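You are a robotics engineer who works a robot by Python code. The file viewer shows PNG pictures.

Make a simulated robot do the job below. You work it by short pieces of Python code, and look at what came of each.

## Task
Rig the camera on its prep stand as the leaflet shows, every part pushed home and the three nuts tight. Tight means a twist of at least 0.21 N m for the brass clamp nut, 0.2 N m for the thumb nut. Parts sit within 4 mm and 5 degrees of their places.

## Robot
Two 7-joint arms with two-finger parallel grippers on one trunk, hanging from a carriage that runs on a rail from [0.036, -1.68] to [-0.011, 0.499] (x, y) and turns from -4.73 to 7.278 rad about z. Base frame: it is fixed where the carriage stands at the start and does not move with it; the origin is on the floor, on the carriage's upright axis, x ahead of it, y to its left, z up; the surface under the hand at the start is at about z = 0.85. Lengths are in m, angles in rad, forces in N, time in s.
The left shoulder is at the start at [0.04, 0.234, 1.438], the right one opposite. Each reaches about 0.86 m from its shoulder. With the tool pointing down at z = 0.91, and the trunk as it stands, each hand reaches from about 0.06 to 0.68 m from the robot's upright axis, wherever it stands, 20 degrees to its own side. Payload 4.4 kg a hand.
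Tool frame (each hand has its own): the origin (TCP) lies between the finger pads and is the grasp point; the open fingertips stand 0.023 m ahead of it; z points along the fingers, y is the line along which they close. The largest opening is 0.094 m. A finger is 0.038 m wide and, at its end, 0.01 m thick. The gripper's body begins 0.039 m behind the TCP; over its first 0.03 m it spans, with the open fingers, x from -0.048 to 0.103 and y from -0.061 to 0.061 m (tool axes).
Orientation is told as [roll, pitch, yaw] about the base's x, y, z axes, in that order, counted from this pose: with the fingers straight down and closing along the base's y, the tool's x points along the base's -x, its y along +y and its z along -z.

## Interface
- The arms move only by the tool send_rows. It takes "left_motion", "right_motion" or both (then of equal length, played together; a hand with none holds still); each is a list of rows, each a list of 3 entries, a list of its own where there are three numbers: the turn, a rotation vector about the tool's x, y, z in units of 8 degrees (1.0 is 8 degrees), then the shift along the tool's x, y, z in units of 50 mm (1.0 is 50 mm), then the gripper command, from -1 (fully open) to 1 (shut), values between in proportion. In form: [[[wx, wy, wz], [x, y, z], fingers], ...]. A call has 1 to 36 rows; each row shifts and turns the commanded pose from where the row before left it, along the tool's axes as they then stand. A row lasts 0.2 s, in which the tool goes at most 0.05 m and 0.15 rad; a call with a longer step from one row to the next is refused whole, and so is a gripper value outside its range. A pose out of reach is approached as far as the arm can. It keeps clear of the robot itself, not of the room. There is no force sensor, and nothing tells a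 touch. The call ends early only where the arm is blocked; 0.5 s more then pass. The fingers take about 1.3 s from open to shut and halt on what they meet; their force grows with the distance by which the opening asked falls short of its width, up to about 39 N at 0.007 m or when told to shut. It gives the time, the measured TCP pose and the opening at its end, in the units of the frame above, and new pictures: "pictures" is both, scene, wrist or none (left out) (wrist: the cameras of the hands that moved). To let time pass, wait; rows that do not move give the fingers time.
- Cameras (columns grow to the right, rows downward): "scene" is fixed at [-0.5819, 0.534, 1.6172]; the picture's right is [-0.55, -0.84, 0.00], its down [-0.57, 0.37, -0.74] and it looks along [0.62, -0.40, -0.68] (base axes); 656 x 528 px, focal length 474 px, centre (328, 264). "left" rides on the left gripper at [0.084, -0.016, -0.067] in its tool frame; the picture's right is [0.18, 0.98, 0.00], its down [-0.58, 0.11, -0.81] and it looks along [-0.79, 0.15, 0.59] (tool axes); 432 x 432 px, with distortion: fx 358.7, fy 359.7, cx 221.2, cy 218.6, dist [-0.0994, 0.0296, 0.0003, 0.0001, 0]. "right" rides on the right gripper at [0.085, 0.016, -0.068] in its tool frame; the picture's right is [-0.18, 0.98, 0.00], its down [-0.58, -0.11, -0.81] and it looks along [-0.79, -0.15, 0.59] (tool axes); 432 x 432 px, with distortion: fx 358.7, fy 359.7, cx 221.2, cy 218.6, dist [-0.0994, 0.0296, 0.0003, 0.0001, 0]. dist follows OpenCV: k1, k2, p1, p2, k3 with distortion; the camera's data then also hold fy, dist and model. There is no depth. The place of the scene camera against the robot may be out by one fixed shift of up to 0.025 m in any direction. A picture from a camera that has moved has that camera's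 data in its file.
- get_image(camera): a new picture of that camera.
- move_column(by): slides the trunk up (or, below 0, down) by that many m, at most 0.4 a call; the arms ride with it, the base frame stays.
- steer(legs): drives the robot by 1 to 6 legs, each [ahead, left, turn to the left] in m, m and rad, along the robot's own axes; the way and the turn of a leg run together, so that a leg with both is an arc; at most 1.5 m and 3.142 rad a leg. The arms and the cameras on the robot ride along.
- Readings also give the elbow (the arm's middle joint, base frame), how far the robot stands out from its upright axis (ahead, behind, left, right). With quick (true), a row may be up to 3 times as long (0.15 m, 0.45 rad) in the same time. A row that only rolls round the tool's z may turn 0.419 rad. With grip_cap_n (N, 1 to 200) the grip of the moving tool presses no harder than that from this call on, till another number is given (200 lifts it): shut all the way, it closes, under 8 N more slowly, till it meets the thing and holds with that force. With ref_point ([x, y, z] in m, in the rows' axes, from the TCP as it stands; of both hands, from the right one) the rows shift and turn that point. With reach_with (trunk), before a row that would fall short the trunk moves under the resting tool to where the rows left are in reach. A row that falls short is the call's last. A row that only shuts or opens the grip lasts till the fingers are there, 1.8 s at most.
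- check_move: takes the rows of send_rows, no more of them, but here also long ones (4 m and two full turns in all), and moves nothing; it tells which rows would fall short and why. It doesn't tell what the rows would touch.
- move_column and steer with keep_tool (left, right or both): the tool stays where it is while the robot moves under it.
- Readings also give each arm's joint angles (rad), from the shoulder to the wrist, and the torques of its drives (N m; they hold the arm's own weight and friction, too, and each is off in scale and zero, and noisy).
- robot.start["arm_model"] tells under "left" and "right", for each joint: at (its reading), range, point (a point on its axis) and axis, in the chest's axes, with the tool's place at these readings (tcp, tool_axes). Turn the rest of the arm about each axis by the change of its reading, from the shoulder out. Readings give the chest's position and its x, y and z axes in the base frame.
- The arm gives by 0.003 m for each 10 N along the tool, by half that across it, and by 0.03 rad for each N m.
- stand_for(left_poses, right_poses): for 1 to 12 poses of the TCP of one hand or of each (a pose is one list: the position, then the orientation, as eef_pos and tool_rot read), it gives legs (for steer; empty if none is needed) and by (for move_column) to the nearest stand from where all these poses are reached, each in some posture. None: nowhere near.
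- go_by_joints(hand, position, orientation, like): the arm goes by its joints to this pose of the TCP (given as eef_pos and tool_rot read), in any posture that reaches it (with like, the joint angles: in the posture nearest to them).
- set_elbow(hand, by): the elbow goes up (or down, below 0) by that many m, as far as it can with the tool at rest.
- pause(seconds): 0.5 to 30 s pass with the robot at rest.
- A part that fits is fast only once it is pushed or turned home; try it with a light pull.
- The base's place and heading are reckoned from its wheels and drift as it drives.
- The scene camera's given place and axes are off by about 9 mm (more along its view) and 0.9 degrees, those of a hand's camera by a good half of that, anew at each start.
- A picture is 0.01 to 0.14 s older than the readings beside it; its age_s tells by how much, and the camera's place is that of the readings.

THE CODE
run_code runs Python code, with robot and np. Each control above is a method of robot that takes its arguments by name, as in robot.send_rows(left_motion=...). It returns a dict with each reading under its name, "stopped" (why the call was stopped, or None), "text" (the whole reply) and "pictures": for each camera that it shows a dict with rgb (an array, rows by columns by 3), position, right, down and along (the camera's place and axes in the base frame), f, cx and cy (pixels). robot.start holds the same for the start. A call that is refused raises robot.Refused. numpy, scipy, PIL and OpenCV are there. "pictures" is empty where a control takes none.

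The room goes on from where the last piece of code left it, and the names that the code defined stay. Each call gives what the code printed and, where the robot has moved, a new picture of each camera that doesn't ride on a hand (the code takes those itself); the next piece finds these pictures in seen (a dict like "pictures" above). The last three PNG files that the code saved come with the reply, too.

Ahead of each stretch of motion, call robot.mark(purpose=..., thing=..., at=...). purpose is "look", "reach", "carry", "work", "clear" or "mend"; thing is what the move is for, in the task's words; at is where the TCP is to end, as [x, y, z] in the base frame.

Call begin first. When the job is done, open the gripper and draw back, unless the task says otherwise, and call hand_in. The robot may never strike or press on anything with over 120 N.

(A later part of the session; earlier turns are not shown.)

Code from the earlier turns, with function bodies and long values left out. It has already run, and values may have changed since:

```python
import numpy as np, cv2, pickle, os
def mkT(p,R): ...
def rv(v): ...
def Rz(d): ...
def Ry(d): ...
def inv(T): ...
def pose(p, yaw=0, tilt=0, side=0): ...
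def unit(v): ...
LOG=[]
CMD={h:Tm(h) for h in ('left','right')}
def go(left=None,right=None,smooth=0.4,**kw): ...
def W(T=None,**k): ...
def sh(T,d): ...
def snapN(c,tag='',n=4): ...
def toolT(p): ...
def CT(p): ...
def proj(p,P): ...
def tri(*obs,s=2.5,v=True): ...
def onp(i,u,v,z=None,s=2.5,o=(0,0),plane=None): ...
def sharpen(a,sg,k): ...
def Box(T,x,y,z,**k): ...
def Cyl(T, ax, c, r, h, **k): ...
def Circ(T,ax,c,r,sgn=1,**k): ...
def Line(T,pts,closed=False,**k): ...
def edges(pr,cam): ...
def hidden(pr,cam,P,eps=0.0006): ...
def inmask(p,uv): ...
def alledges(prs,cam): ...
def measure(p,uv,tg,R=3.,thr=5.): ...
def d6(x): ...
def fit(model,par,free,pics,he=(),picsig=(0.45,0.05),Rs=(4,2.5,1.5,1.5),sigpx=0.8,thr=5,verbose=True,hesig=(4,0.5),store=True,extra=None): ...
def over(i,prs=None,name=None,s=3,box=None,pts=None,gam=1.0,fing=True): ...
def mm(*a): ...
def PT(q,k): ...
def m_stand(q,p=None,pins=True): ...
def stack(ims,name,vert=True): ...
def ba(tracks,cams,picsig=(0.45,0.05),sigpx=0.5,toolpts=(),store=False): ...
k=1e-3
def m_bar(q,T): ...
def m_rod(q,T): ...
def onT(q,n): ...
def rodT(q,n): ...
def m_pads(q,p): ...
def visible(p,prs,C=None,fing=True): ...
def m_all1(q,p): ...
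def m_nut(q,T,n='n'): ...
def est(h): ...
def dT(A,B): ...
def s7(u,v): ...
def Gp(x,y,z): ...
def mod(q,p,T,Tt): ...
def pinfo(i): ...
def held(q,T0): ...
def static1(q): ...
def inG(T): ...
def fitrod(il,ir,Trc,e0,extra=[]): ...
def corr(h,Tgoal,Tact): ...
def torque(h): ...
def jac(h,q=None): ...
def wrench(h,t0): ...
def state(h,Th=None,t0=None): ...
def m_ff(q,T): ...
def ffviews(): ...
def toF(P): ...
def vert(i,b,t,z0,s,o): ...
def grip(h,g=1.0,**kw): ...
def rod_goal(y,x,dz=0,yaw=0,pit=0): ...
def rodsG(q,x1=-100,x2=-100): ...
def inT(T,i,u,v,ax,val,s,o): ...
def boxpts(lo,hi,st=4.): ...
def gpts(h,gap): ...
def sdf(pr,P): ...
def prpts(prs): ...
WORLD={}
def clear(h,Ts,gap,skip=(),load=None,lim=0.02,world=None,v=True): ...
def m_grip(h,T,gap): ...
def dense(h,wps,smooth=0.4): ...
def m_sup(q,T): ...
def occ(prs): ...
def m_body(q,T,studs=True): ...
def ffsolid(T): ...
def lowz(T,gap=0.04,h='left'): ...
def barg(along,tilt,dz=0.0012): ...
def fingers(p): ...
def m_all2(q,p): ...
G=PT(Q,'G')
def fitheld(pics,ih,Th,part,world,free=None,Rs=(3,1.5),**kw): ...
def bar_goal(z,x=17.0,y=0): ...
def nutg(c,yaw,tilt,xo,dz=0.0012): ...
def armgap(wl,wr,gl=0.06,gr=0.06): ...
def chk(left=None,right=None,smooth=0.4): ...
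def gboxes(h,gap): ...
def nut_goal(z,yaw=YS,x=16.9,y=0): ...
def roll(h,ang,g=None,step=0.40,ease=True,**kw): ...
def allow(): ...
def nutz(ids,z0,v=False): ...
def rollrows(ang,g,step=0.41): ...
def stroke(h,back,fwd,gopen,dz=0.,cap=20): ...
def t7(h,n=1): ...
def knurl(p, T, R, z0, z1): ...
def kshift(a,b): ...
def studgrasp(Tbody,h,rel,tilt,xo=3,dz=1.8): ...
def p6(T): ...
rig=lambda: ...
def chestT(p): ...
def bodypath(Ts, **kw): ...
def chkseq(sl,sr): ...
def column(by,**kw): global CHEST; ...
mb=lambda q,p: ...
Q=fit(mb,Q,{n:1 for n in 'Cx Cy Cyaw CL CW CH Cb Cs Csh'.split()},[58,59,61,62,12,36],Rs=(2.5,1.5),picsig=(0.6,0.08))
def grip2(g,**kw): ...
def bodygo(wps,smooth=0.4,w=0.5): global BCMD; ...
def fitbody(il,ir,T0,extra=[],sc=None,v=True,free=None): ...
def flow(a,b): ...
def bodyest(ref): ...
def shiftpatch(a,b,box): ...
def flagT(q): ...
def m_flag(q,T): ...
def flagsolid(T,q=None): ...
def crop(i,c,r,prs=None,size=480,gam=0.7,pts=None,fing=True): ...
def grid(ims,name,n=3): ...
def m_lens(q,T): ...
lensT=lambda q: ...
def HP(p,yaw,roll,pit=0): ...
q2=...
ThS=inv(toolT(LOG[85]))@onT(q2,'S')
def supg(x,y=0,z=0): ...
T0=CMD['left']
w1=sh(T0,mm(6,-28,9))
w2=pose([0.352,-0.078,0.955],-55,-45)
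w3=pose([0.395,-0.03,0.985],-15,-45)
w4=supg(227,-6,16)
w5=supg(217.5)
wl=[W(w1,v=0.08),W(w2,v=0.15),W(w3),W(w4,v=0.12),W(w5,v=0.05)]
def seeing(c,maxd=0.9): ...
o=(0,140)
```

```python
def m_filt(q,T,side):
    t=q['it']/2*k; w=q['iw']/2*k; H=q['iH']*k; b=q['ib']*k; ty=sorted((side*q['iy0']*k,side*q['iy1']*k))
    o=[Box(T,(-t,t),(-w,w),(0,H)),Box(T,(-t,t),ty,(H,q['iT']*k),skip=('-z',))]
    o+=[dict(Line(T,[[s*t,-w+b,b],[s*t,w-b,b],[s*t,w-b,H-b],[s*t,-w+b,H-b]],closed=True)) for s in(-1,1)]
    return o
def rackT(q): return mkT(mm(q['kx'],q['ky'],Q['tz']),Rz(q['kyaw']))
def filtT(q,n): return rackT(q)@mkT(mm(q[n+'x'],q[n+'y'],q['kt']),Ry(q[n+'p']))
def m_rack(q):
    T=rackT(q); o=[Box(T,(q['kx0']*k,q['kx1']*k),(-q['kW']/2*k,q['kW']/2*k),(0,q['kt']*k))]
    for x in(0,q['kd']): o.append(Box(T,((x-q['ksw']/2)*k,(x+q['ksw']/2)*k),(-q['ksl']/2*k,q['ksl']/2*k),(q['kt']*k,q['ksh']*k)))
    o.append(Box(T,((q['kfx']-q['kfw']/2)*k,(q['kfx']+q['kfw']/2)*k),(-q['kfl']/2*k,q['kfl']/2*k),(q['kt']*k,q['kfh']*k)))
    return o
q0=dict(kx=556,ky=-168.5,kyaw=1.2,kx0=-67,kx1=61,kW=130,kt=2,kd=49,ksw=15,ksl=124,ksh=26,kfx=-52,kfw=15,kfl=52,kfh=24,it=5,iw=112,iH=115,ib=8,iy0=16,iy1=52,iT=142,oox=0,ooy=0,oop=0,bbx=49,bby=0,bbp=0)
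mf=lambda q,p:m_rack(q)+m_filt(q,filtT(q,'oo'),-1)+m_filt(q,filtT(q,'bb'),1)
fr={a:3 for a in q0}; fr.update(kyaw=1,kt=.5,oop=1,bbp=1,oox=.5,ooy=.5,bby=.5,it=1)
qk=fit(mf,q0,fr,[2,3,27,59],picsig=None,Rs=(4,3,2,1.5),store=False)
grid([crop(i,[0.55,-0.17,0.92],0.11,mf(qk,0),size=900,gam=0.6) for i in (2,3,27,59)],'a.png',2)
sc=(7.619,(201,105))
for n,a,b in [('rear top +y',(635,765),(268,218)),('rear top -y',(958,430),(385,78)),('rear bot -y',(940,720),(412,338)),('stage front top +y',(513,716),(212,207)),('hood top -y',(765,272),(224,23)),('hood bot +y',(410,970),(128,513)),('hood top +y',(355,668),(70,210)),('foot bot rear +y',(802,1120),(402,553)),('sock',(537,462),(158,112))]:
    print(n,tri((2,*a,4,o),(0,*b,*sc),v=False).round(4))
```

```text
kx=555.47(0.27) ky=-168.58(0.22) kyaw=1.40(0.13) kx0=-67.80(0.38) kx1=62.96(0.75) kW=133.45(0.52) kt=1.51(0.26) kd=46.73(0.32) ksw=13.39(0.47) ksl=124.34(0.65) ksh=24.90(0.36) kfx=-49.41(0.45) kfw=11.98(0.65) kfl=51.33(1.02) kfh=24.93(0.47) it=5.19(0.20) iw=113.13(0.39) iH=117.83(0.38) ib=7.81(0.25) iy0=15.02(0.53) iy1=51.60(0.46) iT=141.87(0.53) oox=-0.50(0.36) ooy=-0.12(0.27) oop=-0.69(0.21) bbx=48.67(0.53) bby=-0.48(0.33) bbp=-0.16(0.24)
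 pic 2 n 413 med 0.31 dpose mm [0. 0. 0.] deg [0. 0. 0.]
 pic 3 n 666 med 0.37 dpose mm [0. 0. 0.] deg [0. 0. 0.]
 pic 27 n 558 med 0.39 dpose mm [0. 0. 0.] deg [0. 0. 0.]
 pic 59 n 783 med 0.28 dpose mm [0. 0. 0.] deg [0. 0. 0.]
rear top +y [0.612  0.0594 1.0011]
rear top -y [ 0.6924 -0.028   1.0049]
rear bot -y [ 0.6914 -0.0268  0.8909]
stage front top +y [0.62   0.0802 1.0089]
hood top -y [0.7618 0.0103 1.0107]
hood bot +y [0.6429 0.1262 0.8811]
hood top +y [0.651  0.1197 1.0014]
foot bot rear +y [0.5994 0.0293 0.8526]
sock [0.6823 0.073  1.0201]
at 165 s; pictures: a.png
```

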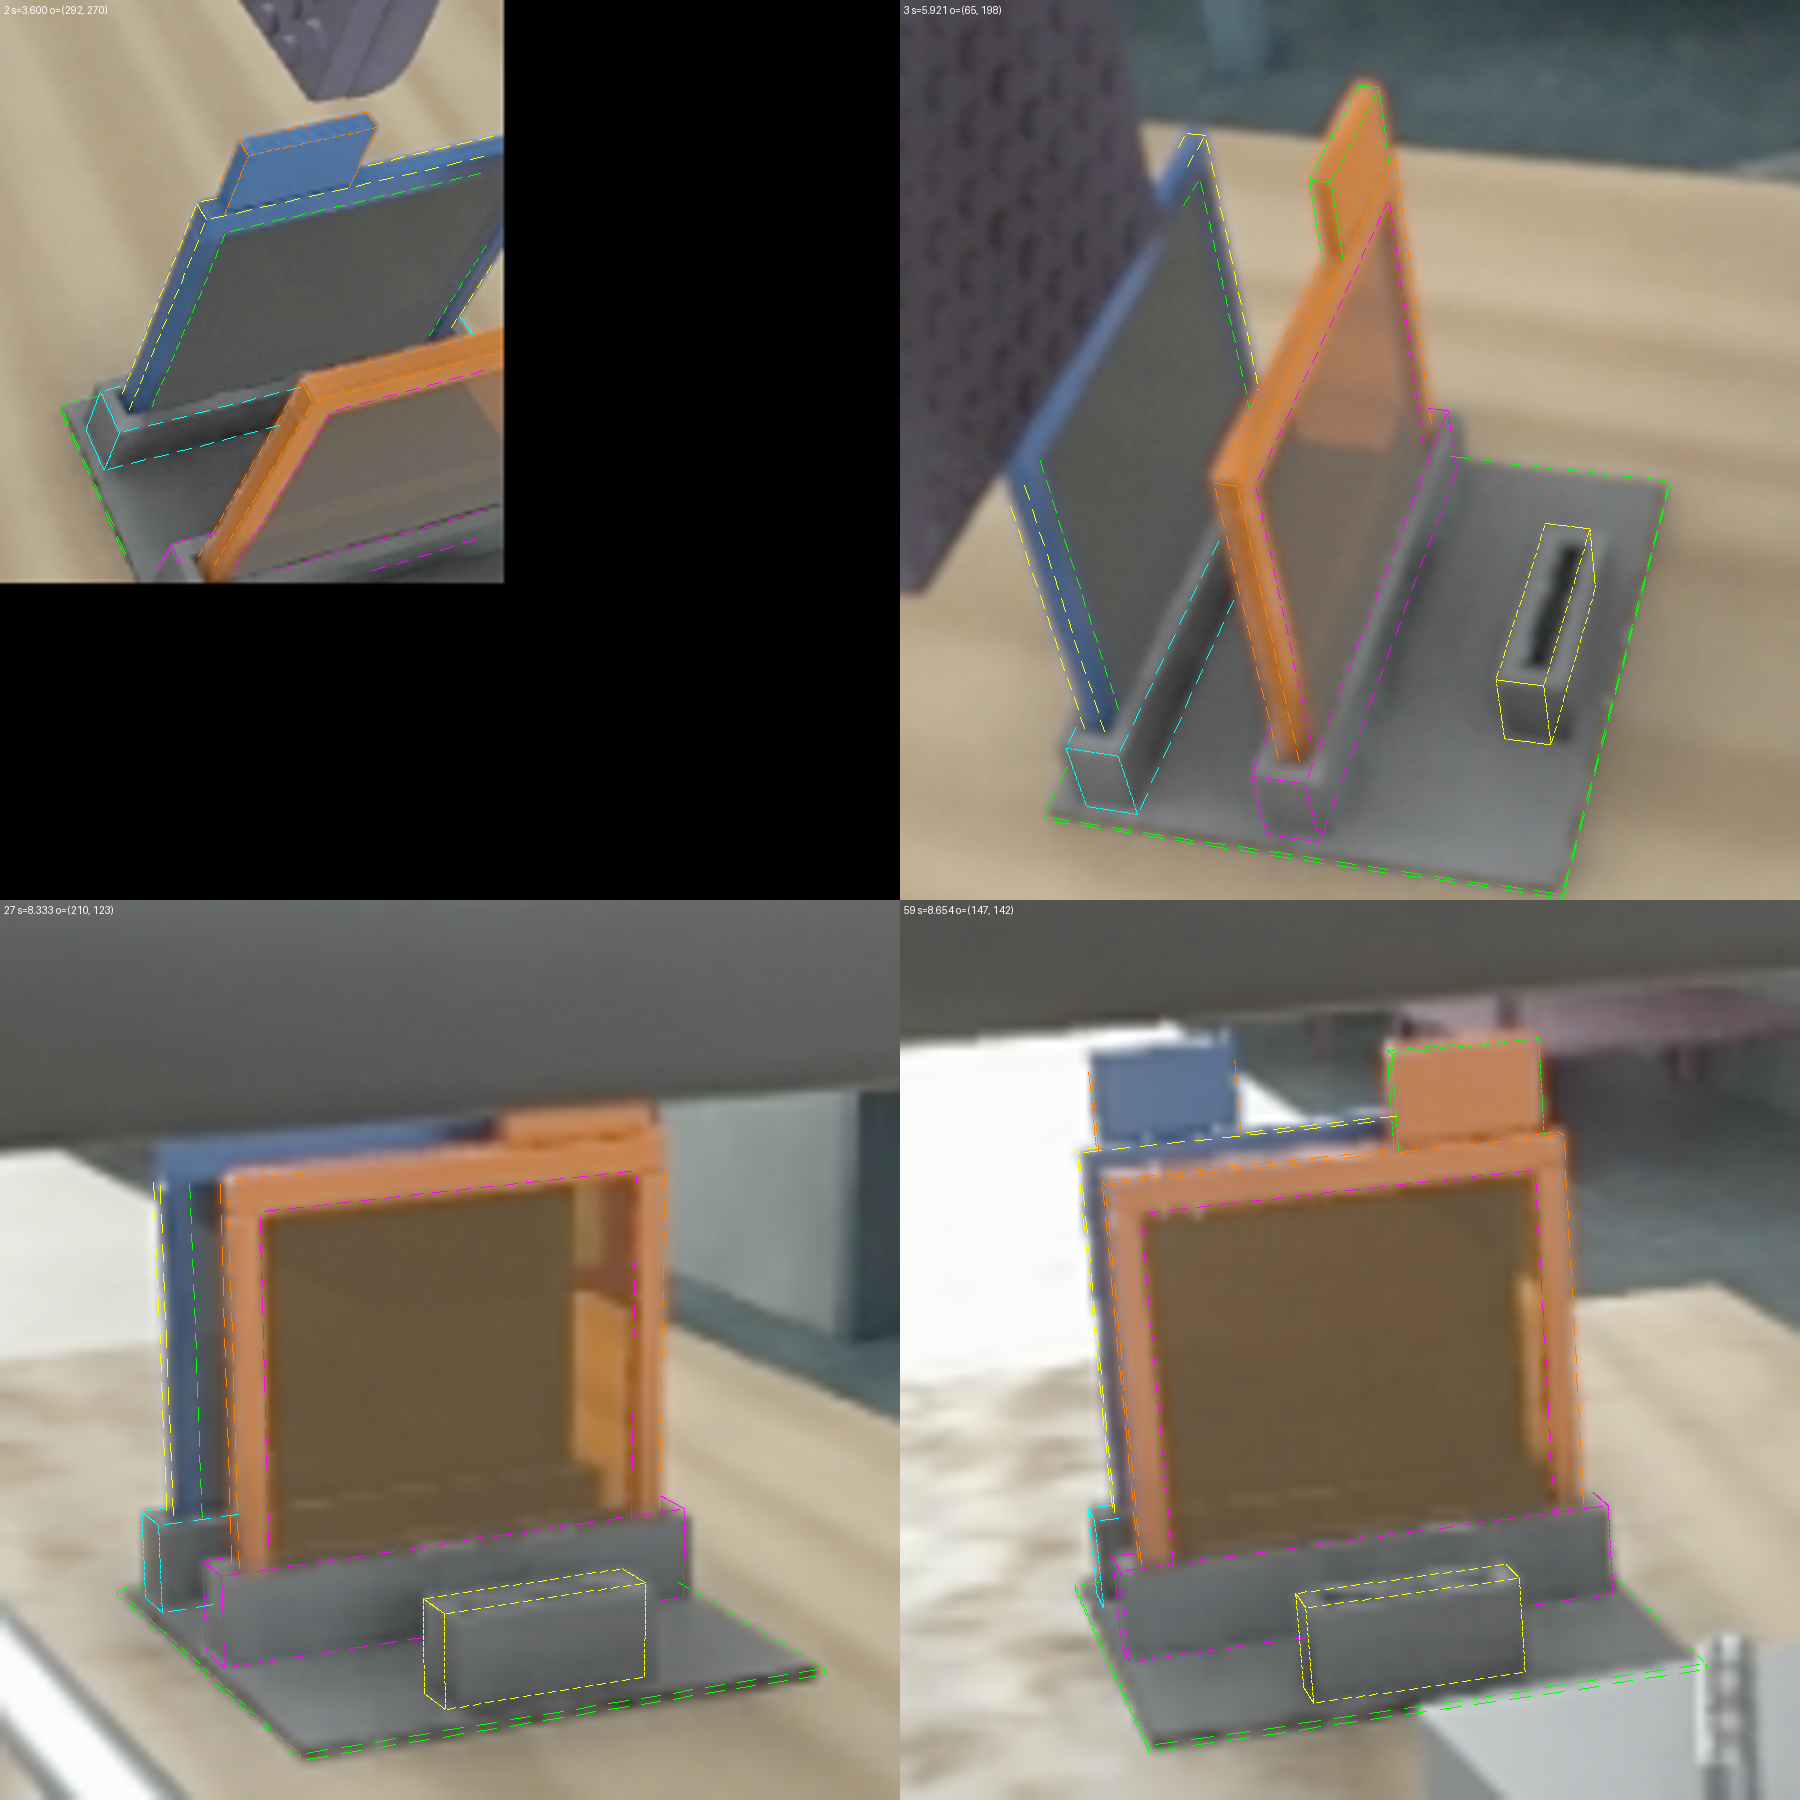

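```python
Q.update(qk); WORLD['filters']=m_rack(Q); WORLD['orange']=m_filt(Q,filtT(Q,'oo'),-1)[:2]; WORLD['blue']=m_filt(Q,filtT(Q,'bb'),1)[:2]
def m_mb(q,T,solid=False):
    g=lambda n:q['x'+n]*k
    o=[Box(T,(0,g('fL')),(-g('fW')/2,g('fW')/2),(0,g('fH'))),Box(T,(g('s0'),g('s1')),(-g('sW')/2,g('sW')/2),(g('sb'),g('st'))),
       Box(T,(g('k0'),g('k1')),(-g('kW')/2,g('kW')/2),(g('st')-.002,g('kt')),skip=('-z',))]
    n=5; hb=[]
    for i in range(n):
        f=(i+(1 if solid else 0))/n; w=g('sW')/2+(g('hW')-g('sW'))/2*f
        hb.append(Box(T,(g('s1')+(g('h1')-g('s1'))*i/n,g('s1')+(g('h1')-g('s1'))*(i+1)/n),(-w,w),(g('sb')+(g('hb')-g('sb'))*f,g('st')+(g('ht')-g('st'))*f),occ=True))
    if solid: return o+hb
    o+=[Circ(T,'x',[0,s*.03,g('hz')],0.0076,-1) for s in(-1,1)]+[Circ(T,'x',[g('s0'),0,g('oz')],g('or'),-1)]
    F=[[g('h1'),s*g('hW')/2,z] for s,z in((1,g('hb')),(1,g('ht')),(-1,g('ht')),(-1,g('hb')))]; B=[[g('s1'),s*g('sW')/2,z] for s,z in((1,g('sb')),(1,g('st')),(-1,g('st')),(-1,g('sb')))]
    o+=[Line(T,F,closed=True)]+[Line(T,[a,b]) for a,b in zip(F,B)]
    w=g('kw'); o.append(Line(T,[[g('k0')+w,-g('kW')/2+w,g('kt')],[g('k1')-w,-g('kW')/2+w,g('kt')],[g('k1')-w,g('kW')/2-w,g('kt')],[g('k0')+w,g('kW')/2-w,g('kt')]],closed=True))
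    return o+hb
q0=dict(Xx=630,Xy=-2.5,Xyaw=44,xfL=60,xfW=88,xfH=24,xs0=28,xs1=56,xsW=124,xsb=39,xst=155,xk0=88,xk1=100,xkW=50,xkt=175,xh1=102,xhW=152,xhb=32,xht=162,xhz=12.2,xoz=97,xor=32,xkw=3)
mbT=lambda q:mkT(mm(q['Xx'],q['Xy'],Q['tz']),Rz(q['Xyaw']))
mf=lambda q,p:m_mb(q,mbT(q))
grid([crop(i,[0.66,0.04,0.94],0.13,mf(q0,0),size=900,gam=0.6) for i in (2,0)],'a.png',2)
```

```text
at 165 s; pictures: a.png
```

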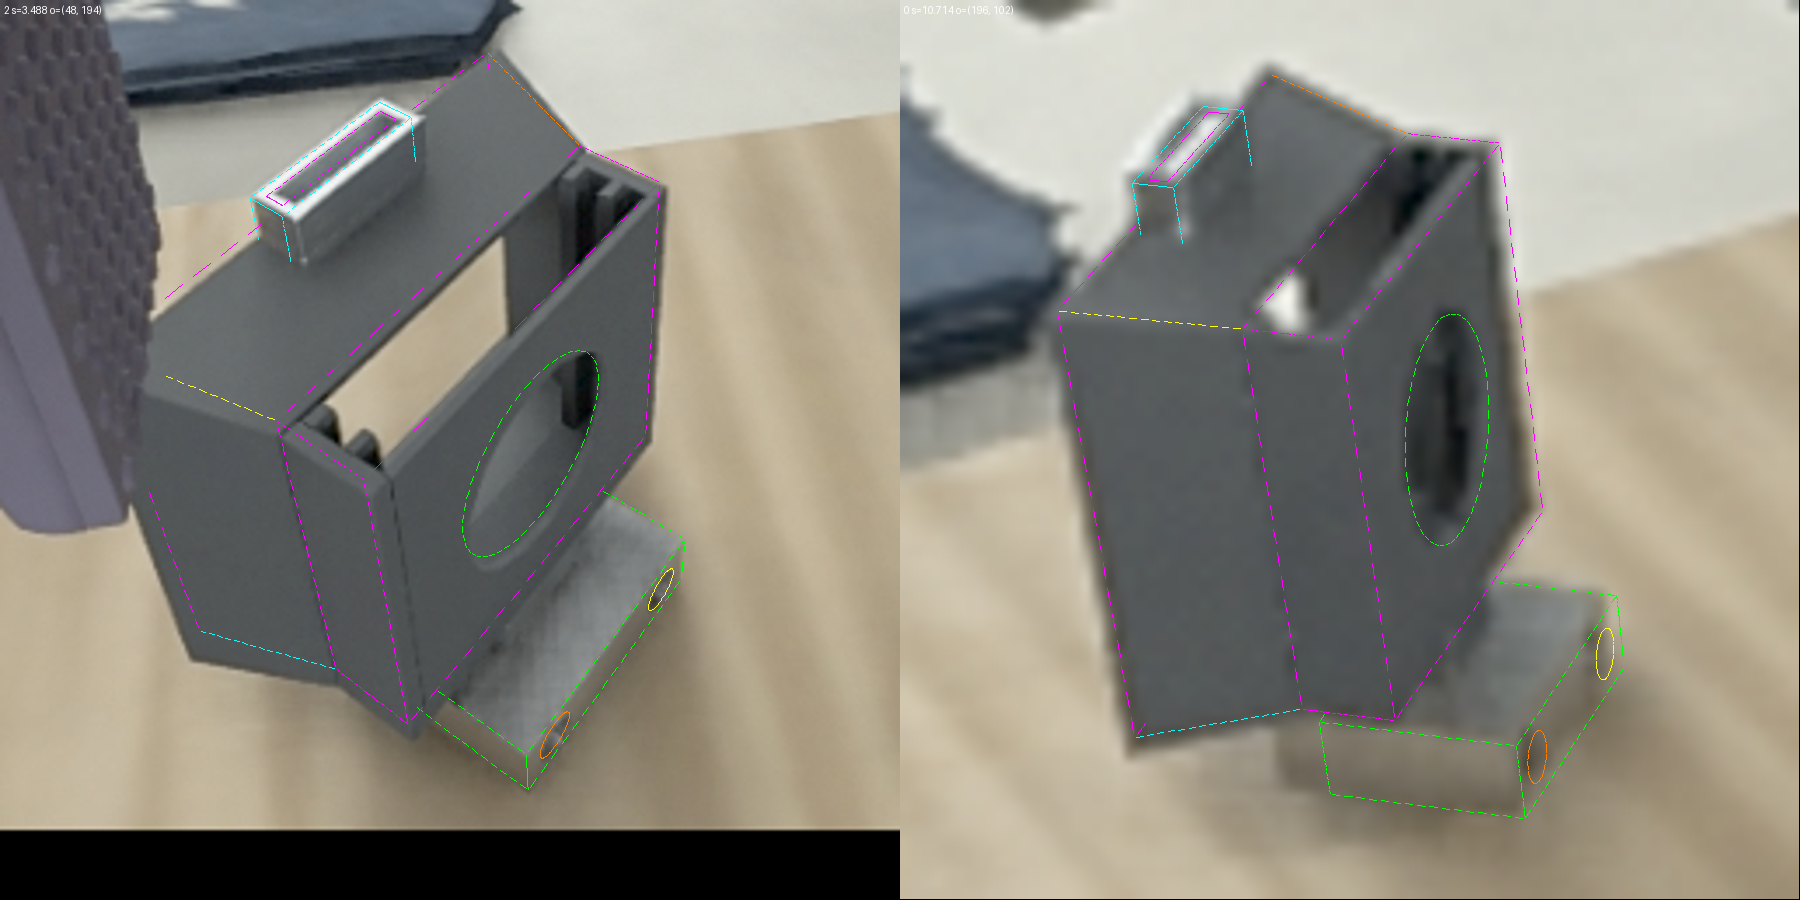

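```python
q0.update(xfL=75,xs0=26,xsb=35,xhb=23,xhW=156,xk0=85,xoz=95,xst=153,xht=160,xsW=126)
fr={a:3 for a in q0}; fr.update(Xyaw=1,xfW=.5,xfH=.4,xhz=.3,xkw=.7)
qx=fit(mf,q0,fr,[2,0,3,27,59,70],picsig=None,Rs=(4,3,2,2,1.5),thr=3.5,store=False)
grid([crop(i,[0.66,0.04,0.94],0.13,mf(qx,0),size=900,gam=0.6) for i in (2,0,59,27)],'a.png',2)
Q.update(qx); Xt=mbT(Q); WORLD['matte']=m_mb(Q,Xt,True)
clear('left',dense('left',wl)[2:],0.087,skip=('sup',),load=m_sup(Q,ThS)[:3],lim=0.06)
print([r for r in clear('left',dense('left',wl)[2:],0.087,skip=('sup',),lim=0.09,v=False) if r[2] in('matte','orange','filters','flag')][:8])
```

```text
Xx=629.39(0.20) Xy=-2.34(0.16) Xyaw=44.52(0.13) xfL=74.05(1.85) xfW=88.02(0.35) xfH=24.20(0.27) xs0=25.61(0.23) xs1=54.82(0.32) xsW=127.37(0.38) xsb=36.46(0.44) xst=153.62(0.31) xk0=82.57(0.44) xk1=98.18(0.47) xkW=49.55(0.53) xkt=178.17(0.42) xh1=101.45(0.71) xhW=162.89(0.81) xhb=24.90(1.58) xht=161.61(0.84) xhz=12.23(0.28) xoz=97.69(0.51) xor=32.15(0.34) xkw=3.52(0.26)
 pic 2 n 567 med 0.2 dpose mm [0. 0. 0.] deg [0. 0. 0.]
 pic 0 n 604 med 0.58 dpose mm [0. 0. 0.] deg [0. 0. 0.]
 pic 3 n 172 med 0.53 dpose mm [0. 0. 0.] deg [0. 0. 0.]
 pic 27 n 296 med 0.3 dpose mm [0. 0. 0.] deg [0. 0. 0.]
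 pic 59 n 276 med 0.3 dpose mm [0. 0. 0.] deg [0. 0. 0.]
 pic 70 n 169 med 0.31 dpose mm [0. 0. 0.] deg [0. 0. 0.]
  clear: tip+/ff 3.7, fin+/ff 6.0, LOAD/ff 6.3, LOAD/rods 7.5, tip+/rods 12.0, tip-/rods 12.2, xbox/flag 14.6, LOAD/table 14.8, tip+/table 15.5
[(14.6, 'xbox', 'flag'), (29.3, 'rail', 'flag'), (35.1, 'body', 'flag'), (51.0, 'fin+', 'flag'), (53.0, 'tip-', 'flag'), (53.3, 'fin-', 'flag'), (60.6, 'tip+', 'flag'), (74.5, 'wrist', 'flag')]
at 165 s; pictures: a.png
```

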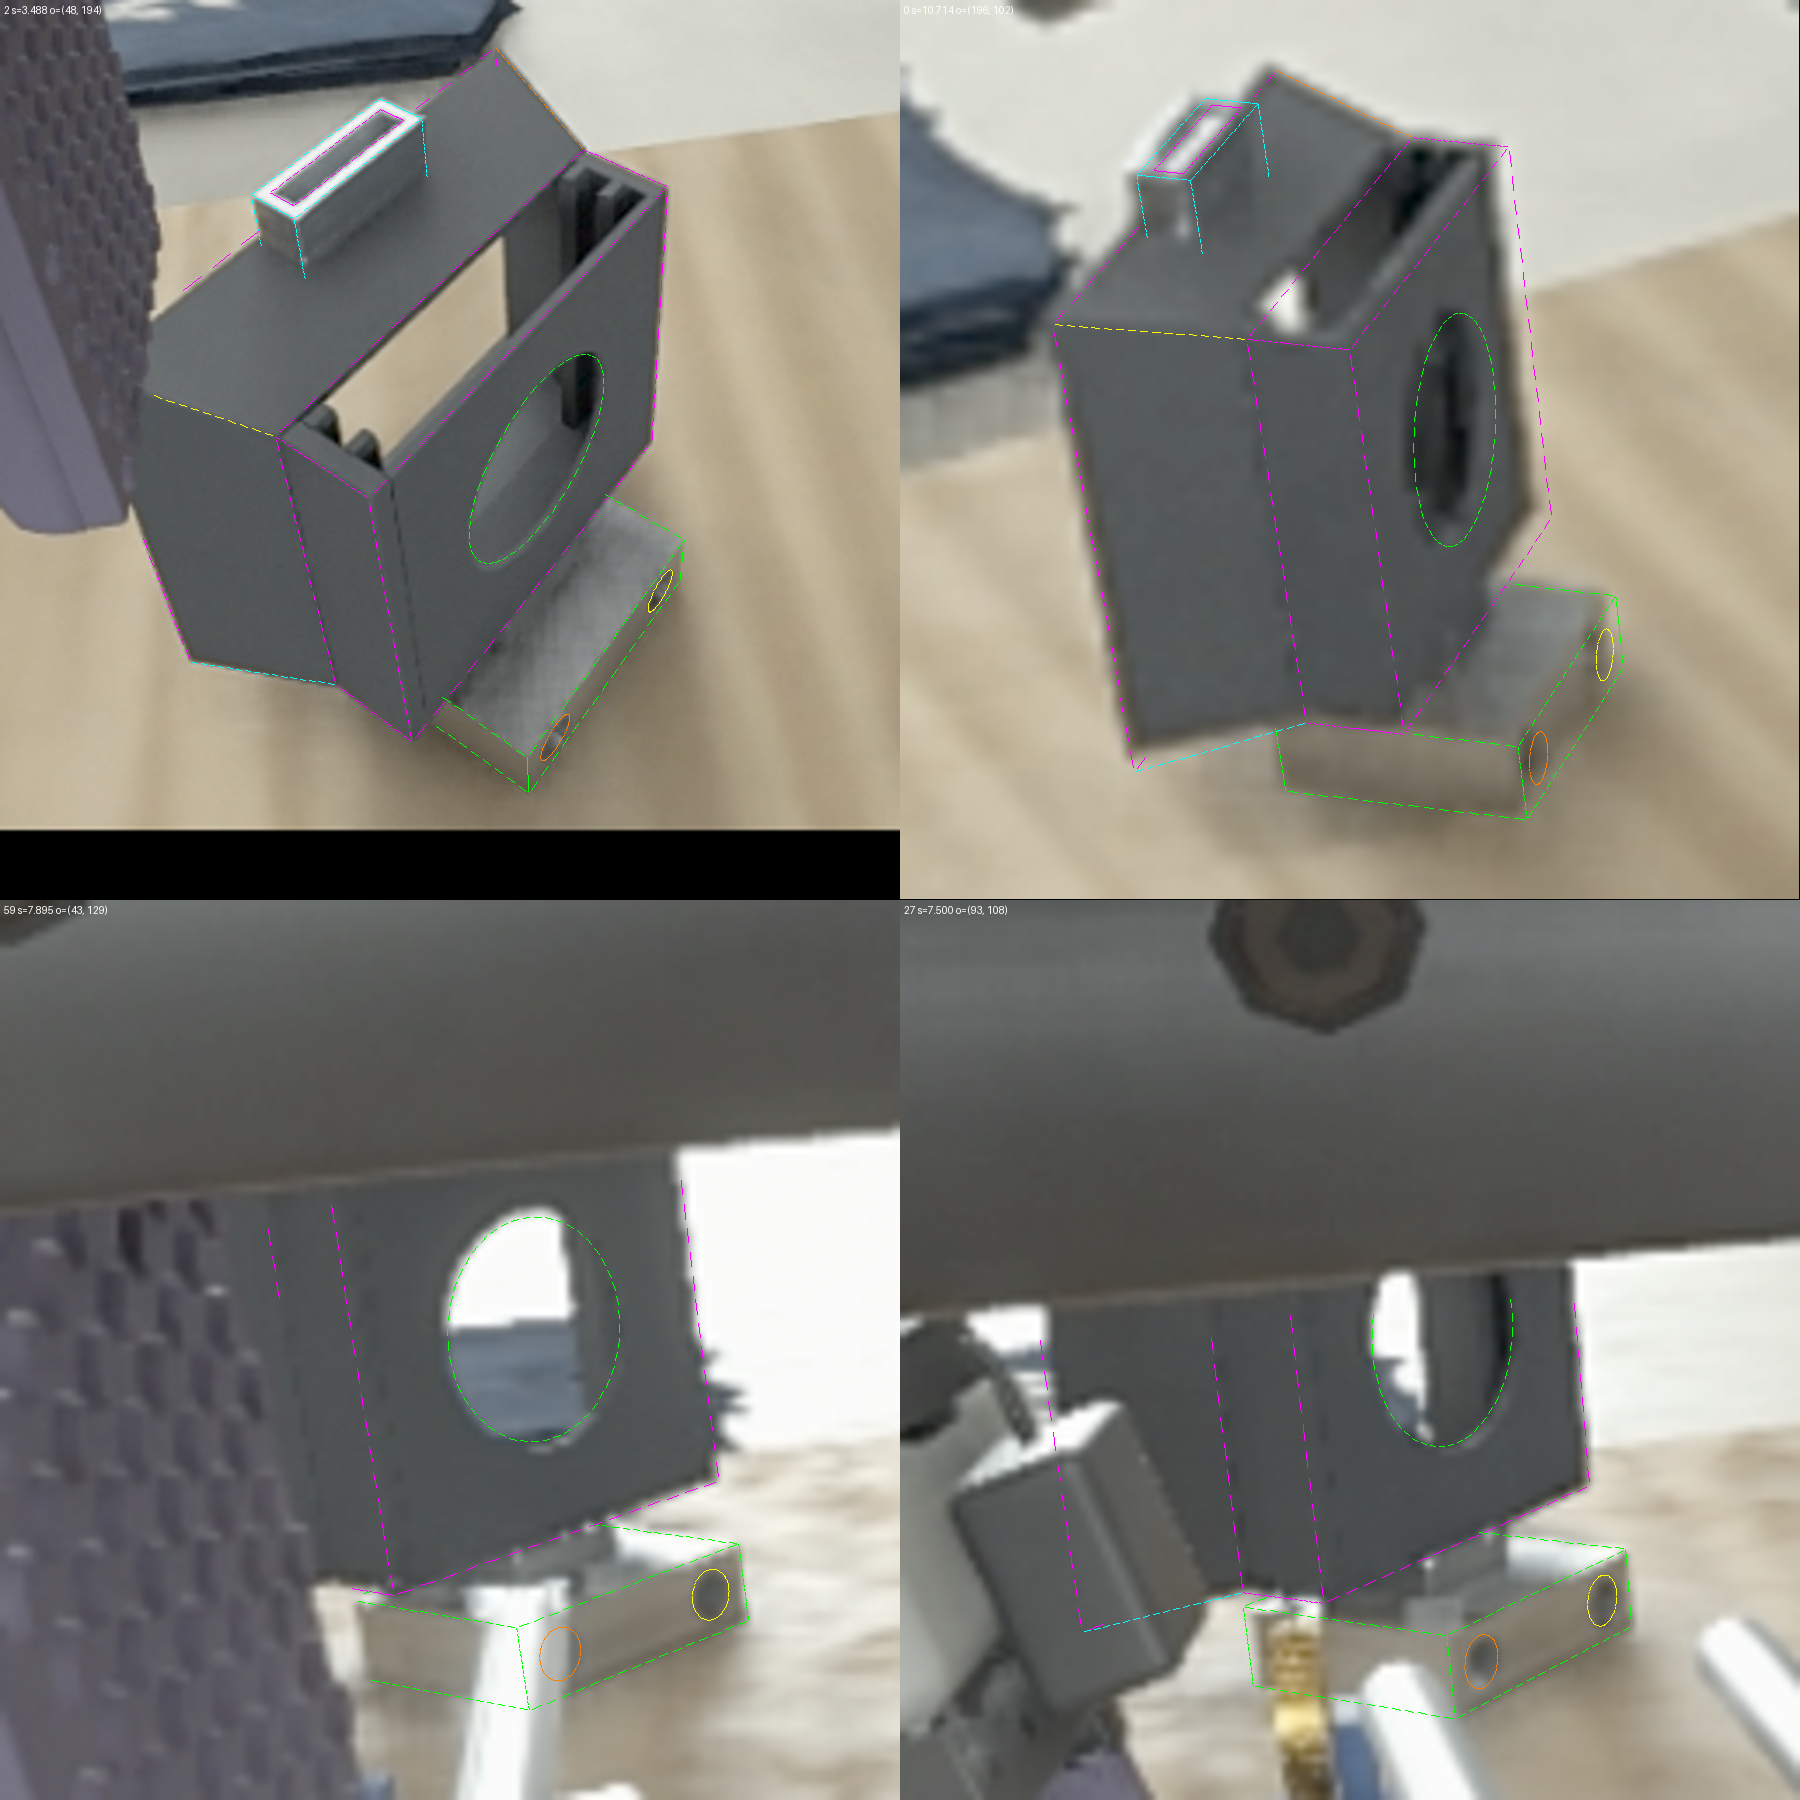

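```python
w4=supg(225,-8,20); w5=supg(215.5,0,0.5)
wl=[W(w1,v=0.08),W(w2,v=0.15),W(w3),W(w4,v=0.12),W(w5,v=0.05)]
clear('left',dense('left',wl)[2:],0.087,skip=('sup',),load=m_sup(Q,ThS)[:3],lim=0.02)
robot.mark(purpose='carry',thing='lens support',at=w5[:3,3].tolist())
go(wl)
pl=snapN('left','supstage'); print(pl['id'],dT(toolT(pl),CMD['left'])); t0L=torque('left')
over(pl,m_sup(Q,toolT(pl)@ThS)+rig(),'a.png',s=4)
```

```text
clear: LOAD/rods 5.5, tip+/ff 5.5, fin+/ff 7.2, LOAD/ff 8.1, tip+/rods 11.2, tip-/rods 11.5, xbox/flag 16.0, LOAD/table 16.2, tip+/table 16.9
left pos [0.3806 0.0358 0.9609] err mm [ 1.2 -1.4 -1.4] deg [-0.06 -0.09 -0.26] gap 0.0873 q [-0.26  0.96 -0.48  1.47  1.9  -0.93  1.15]
86 (array([ 1.28, -1.45, -1.42]), array([-0.1 , -0.09, -0.21]))
at 168 s; pictures: scene, a.png
```

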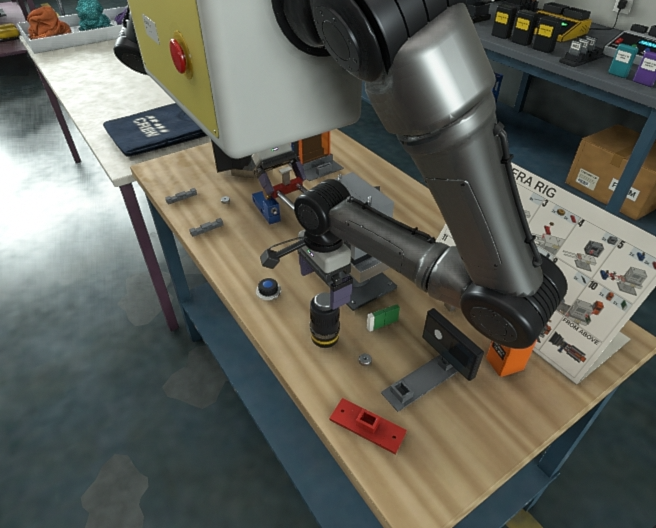

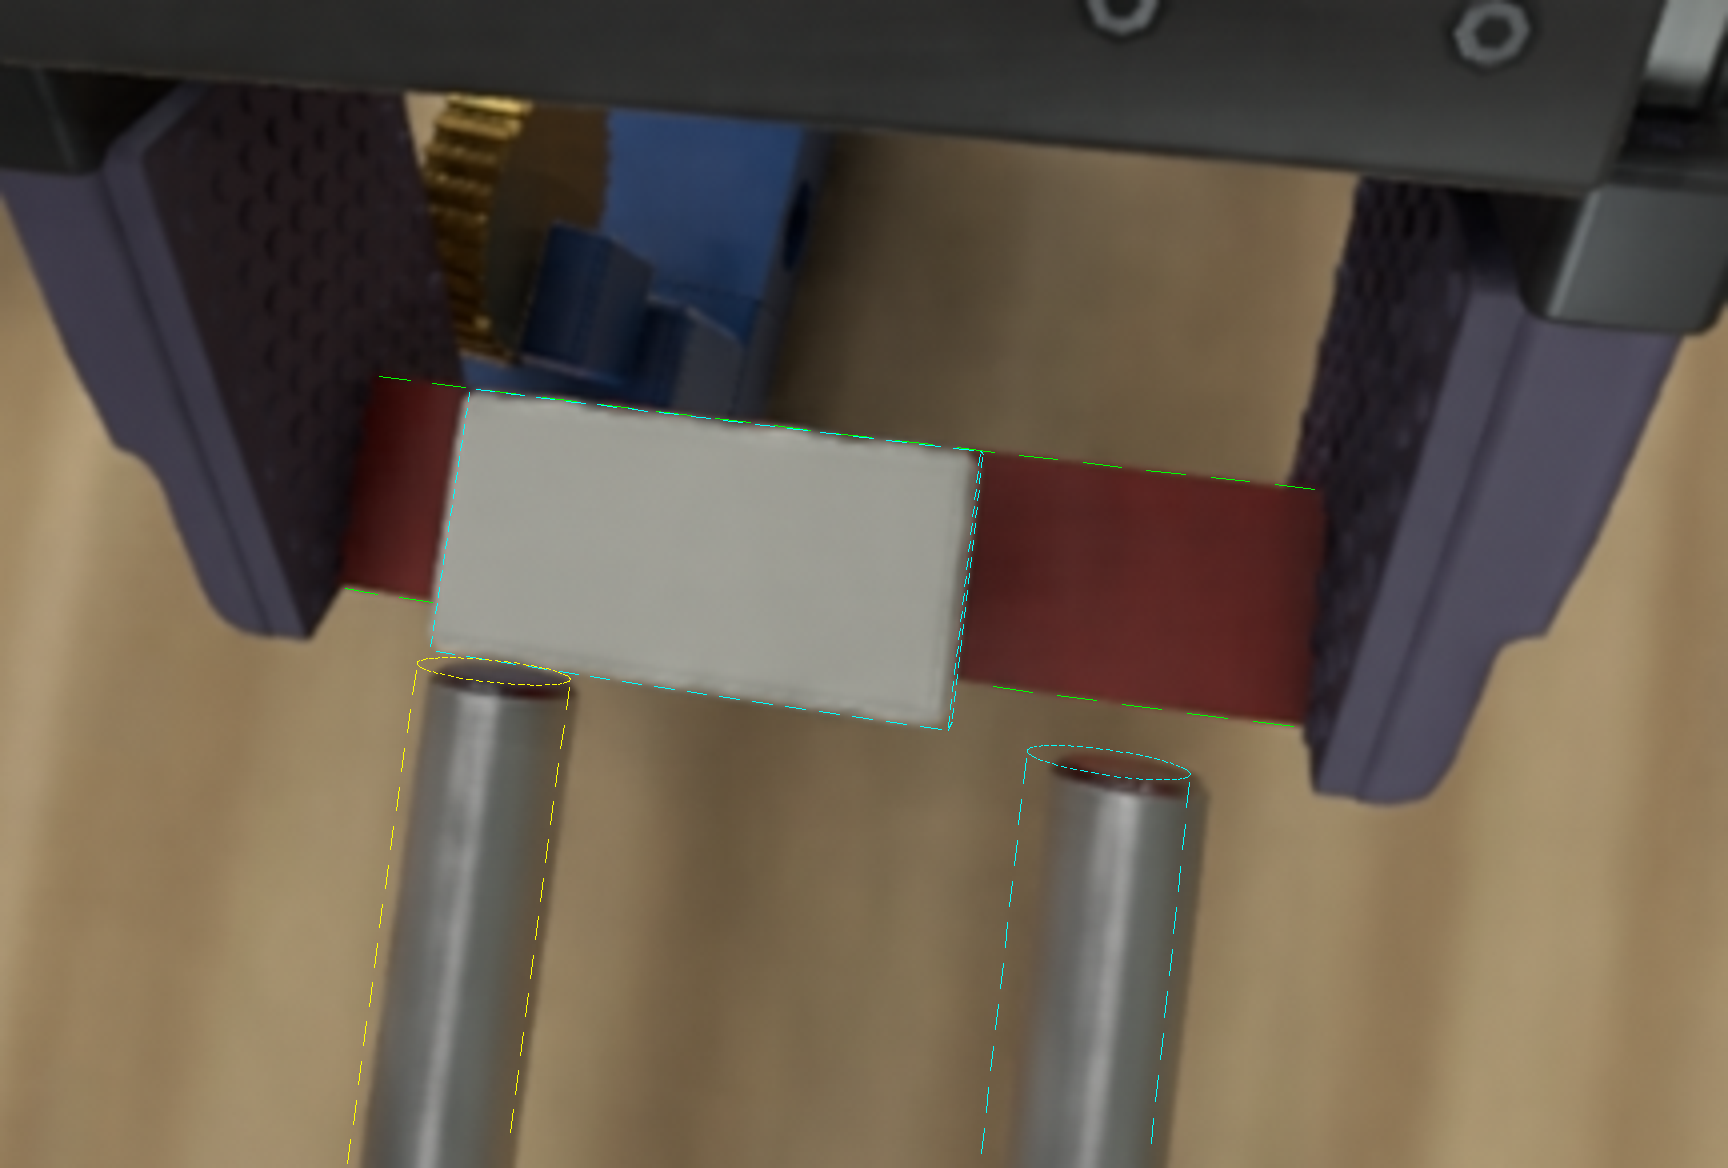

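```python
def rods2(q,G_=None):
    G_=G if G_ is None else G_; o=[]
    for n,s in(('a',1),('b',-1)):
        A=mm(0,s*30+q['ry0'],-17.8); B=mm(200+q[n+'x_'],s*30+q['ry0']+q[n+'y_'],-17.8+q[n+'z_']); d=unit(B-A)
        T=G_@mkT(B,rv(np.cross([1,0,0],d)))
        o.append(Cyl(T,'x',mm(0,0,0),0.0075,(-0.2,-0.001),n=8,skip=('lo','hi')))
        o.append(Circ(T,'x',mm(0,0,0),0.0065,1))
    return o
r0=dict(ry0=0,ax_=0,ay_=0,az_=0,bx_=0,by_=0,bz_=0)
fr=dict(ry0=.7,ax_=1,ay_=1,az_=1,bx_=1,by_=1,bz_=1)
for ids in ([57,59],[36,44,46,57],[27],[86],[86,82,85],[86,82,85,59,57,58]):
    print(ids); r=fit(lambda q,p:rods2(q)+occ(m_stand(Q))+(occ(m_sup(Q,p['Tt']@ThS)) if p['id'] in(85,86) else []),r0,fr,ids,picsig=(0.5,0.06) if len(ids)>1 else None,Rs=(6,4,2,1.5),store=False,thr=4)
r86=fit(lambda q,p:rods2(q)+occ(m_sup(Q,p['Tt']@ThS)),r0,fr,[86],picsig=None,Rs=(6,4,2,1.5),store=False,thr=4)
over(86,rods2(r86),'a.png',s=7,box=(70,280,330,432))
```

```text
[57, 59]
ry0=-0.29(0.47) ax_=-0.00(1.00) ay_=-0.12(0.74) az_=-0.01(0.98) bx_=-0.00(1.00) by_=-0.73(0.66) bz_=-0.25(0.83)
 pic 57 n 351 med 0.28 dpose mm [ 0.   -0.09  0.08] deg [-0.   -0.01 -0.  ]
 pic 59 n 179 med 0.2 dpose mm [-0.    0.24  0.06] deg [ 0.01 -0.01  0.02]
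[36, 44, 46, 57]
ry0=0.14(0.42) ax_=0.00(1.00) ay_=-0.13(0.59) az_=-0.09(0.97) bx_=-0.00(1.00) by_=-0.32(0.72) bz_=0.19(0.88)
 pic 36 n 332 med 0.16 dpose mm [ 0.   -0.07  0.02] deg [-0. -0. -0.]
 pic 44 n 271 med 0.54 dpose mm [-0.    0.05 -0.01] deg [0. 0. 0.]
 pic 46 n 230 med 0.5 dpose mm [ 0.   -0.15  0.07] deg [-0.   -0.01 -0.01]
 pic 57 n 353 med 0.25 dpose mm [-0.    0.09 -0.01] deg [0.   0.   0.01]
[27]
ry0=-0.22(0.26) ax_=0.00(1.00) ay_=0.05(0.60) az_=-0.02(0.96) bx_=-0.00(1.00) by_=-0.55(0.68) bz_=0.32(0.84)
 pic 27 n 409 med 0.11 dpose mm [0. 0. 0.] deg [0. 0. 0.]
[86]
ry0=-0.58(0.37) ax_=-0.26(0.16) ay_=-0.08(0.46) az_=-1.37(0.67) bx_=-1.39(0.22) by_=-1.26(0.42) bz_=0.33(0.96)
 pic 86 n 163 med 0.23 dpose mm [0. 0. 0.] deg [0. 0. 0.]
[86, 82, 85]
ry0=-0.14(0.39) ax_=-0.05(0.43) ay_=0.18(0.44) az_=-1.21(0.72) bx_=-0.88(0.43) by_=-0.87(0.38) bz_=1.74(0.57)
 pic 86 n 159 med 0.24 dpose mm [0.22 0.66 0.19] deg [0.01 0.   0.  ]
 pic 82 n 13 med 0.29 dpose mm [ 0.01 -0.63 -0.33] deg [-0. -0.  0.]
 pic 85 n 29 med 0.26 dpose mm [-0.    0.12  0.04] deg [-0.    0.   -0.01]
[86, 82, 85, 59, 57, 58]
ry0=-0.11(0.33) ax_=0.12(0.43) ay_=0.18(0.41) az_=-0.40(0.48) bx_=-1.29(0.42) by_=-0.90(0.35) bz_=-0.33(0.41)
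 pic 86 n 162 med 0.27 dpose mm [0.28 0.91 0.29] deg [0.01 0.   0.  ]
 pic 82 n 14 med 0.52 dpose mm [ 0.02 -1.33 -0.7 ] deg [-0.  0. -0.]
 pic 85 n 27 med 0.3 dpose mm [ 0.   -0.2  -0.04] deg [ 0.    0.   -0.01]
 pic 59 n 176 med 0.16 dpose mm [-0.    0.27  0.07] deg [ 0.01 -0.01  0.03]
 pic 57 n 346 med 0.24 dpose mm [-0.    0.02  0.09] deg [-0.   -0.01  0.01]
 pic 58 n 306 med 0.16 dpose mm [-0.    0.47  0.58] deg [ 0.03 -0.02  0.01]
ry0=-0.58(0.37) ax_=-0.26(0.16) ay_=-0.08(0.46) az_=-1.37(0.67) bx_=-1.39(0.22) by_=-1.26(0.42) bz_=0.33(0.96)
 pic 86 n 163 med 0.23 dpose mm [0. 0. 0.] deg [0. 0. 0.]
at 168 s; pictures: a.png
```

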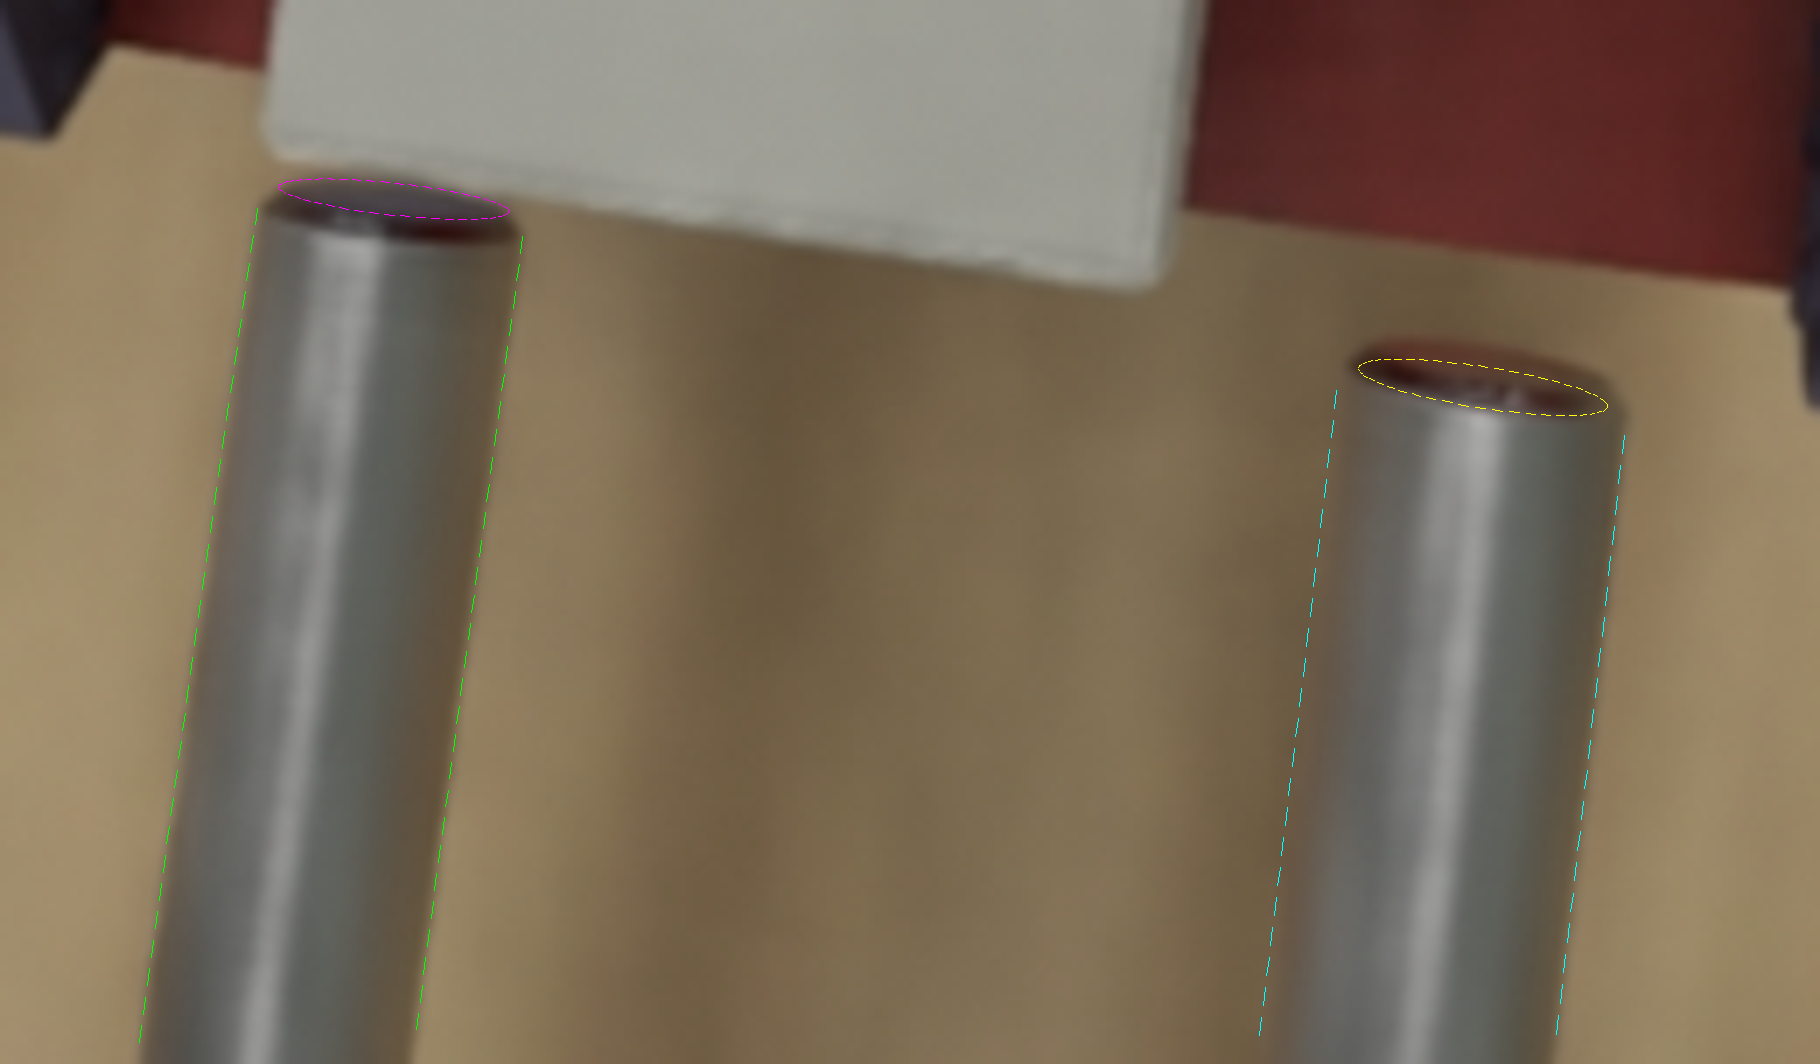

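```python
OFF=inv(toolT(LOG[86]))@CMD['left']
print(dT(supg(213,-1.2,-0.2)@OFF,CMD['left']))
robot.mark(purpose='carry',thing='lens support',at=supg(203,-1.2,-0.2)[:3,3].tolist())
go([W(supg(212.5,-1.2,-0.2)@OFF,v=0.02),W(supg(203,-1.2,-0.2)@OFF,v=0.015)])
pl=snapN('left','supon'); print(pl['id'],dT(toolT(pl),CMD['left']),inG(toolT(pl)@ThS),wrench('left',t0L))
over(pl,m_sup(Q,toolT(pl)@ThS)+rods2(r86),'a.png',s=4)
```

```text
(array([-3.76,  0.19,  0.72]), array([0.1 , 0.09, 0.21]))
left pos [0.3714 0.0358 0.9624] err mm [ 5.8 -1.4 -0.7] deg [-0.35 -0.87  0.02] gap 0.0873 q [-0.27  0.96 -0.49  1.5   1.87 -0.89  1.19]
87 (array([ 5.3 , -1.46, -1.09]), array([-0.35, -0.81, -0.01])) (array([207.4 ,  -1.49, -30.05]), array([-0.77, -0.36, 90.2 ])) [-5.68 -2.47 -3.21  0.21  0.93 -0.26]
at 170 s; pictures: scene, a.png
```

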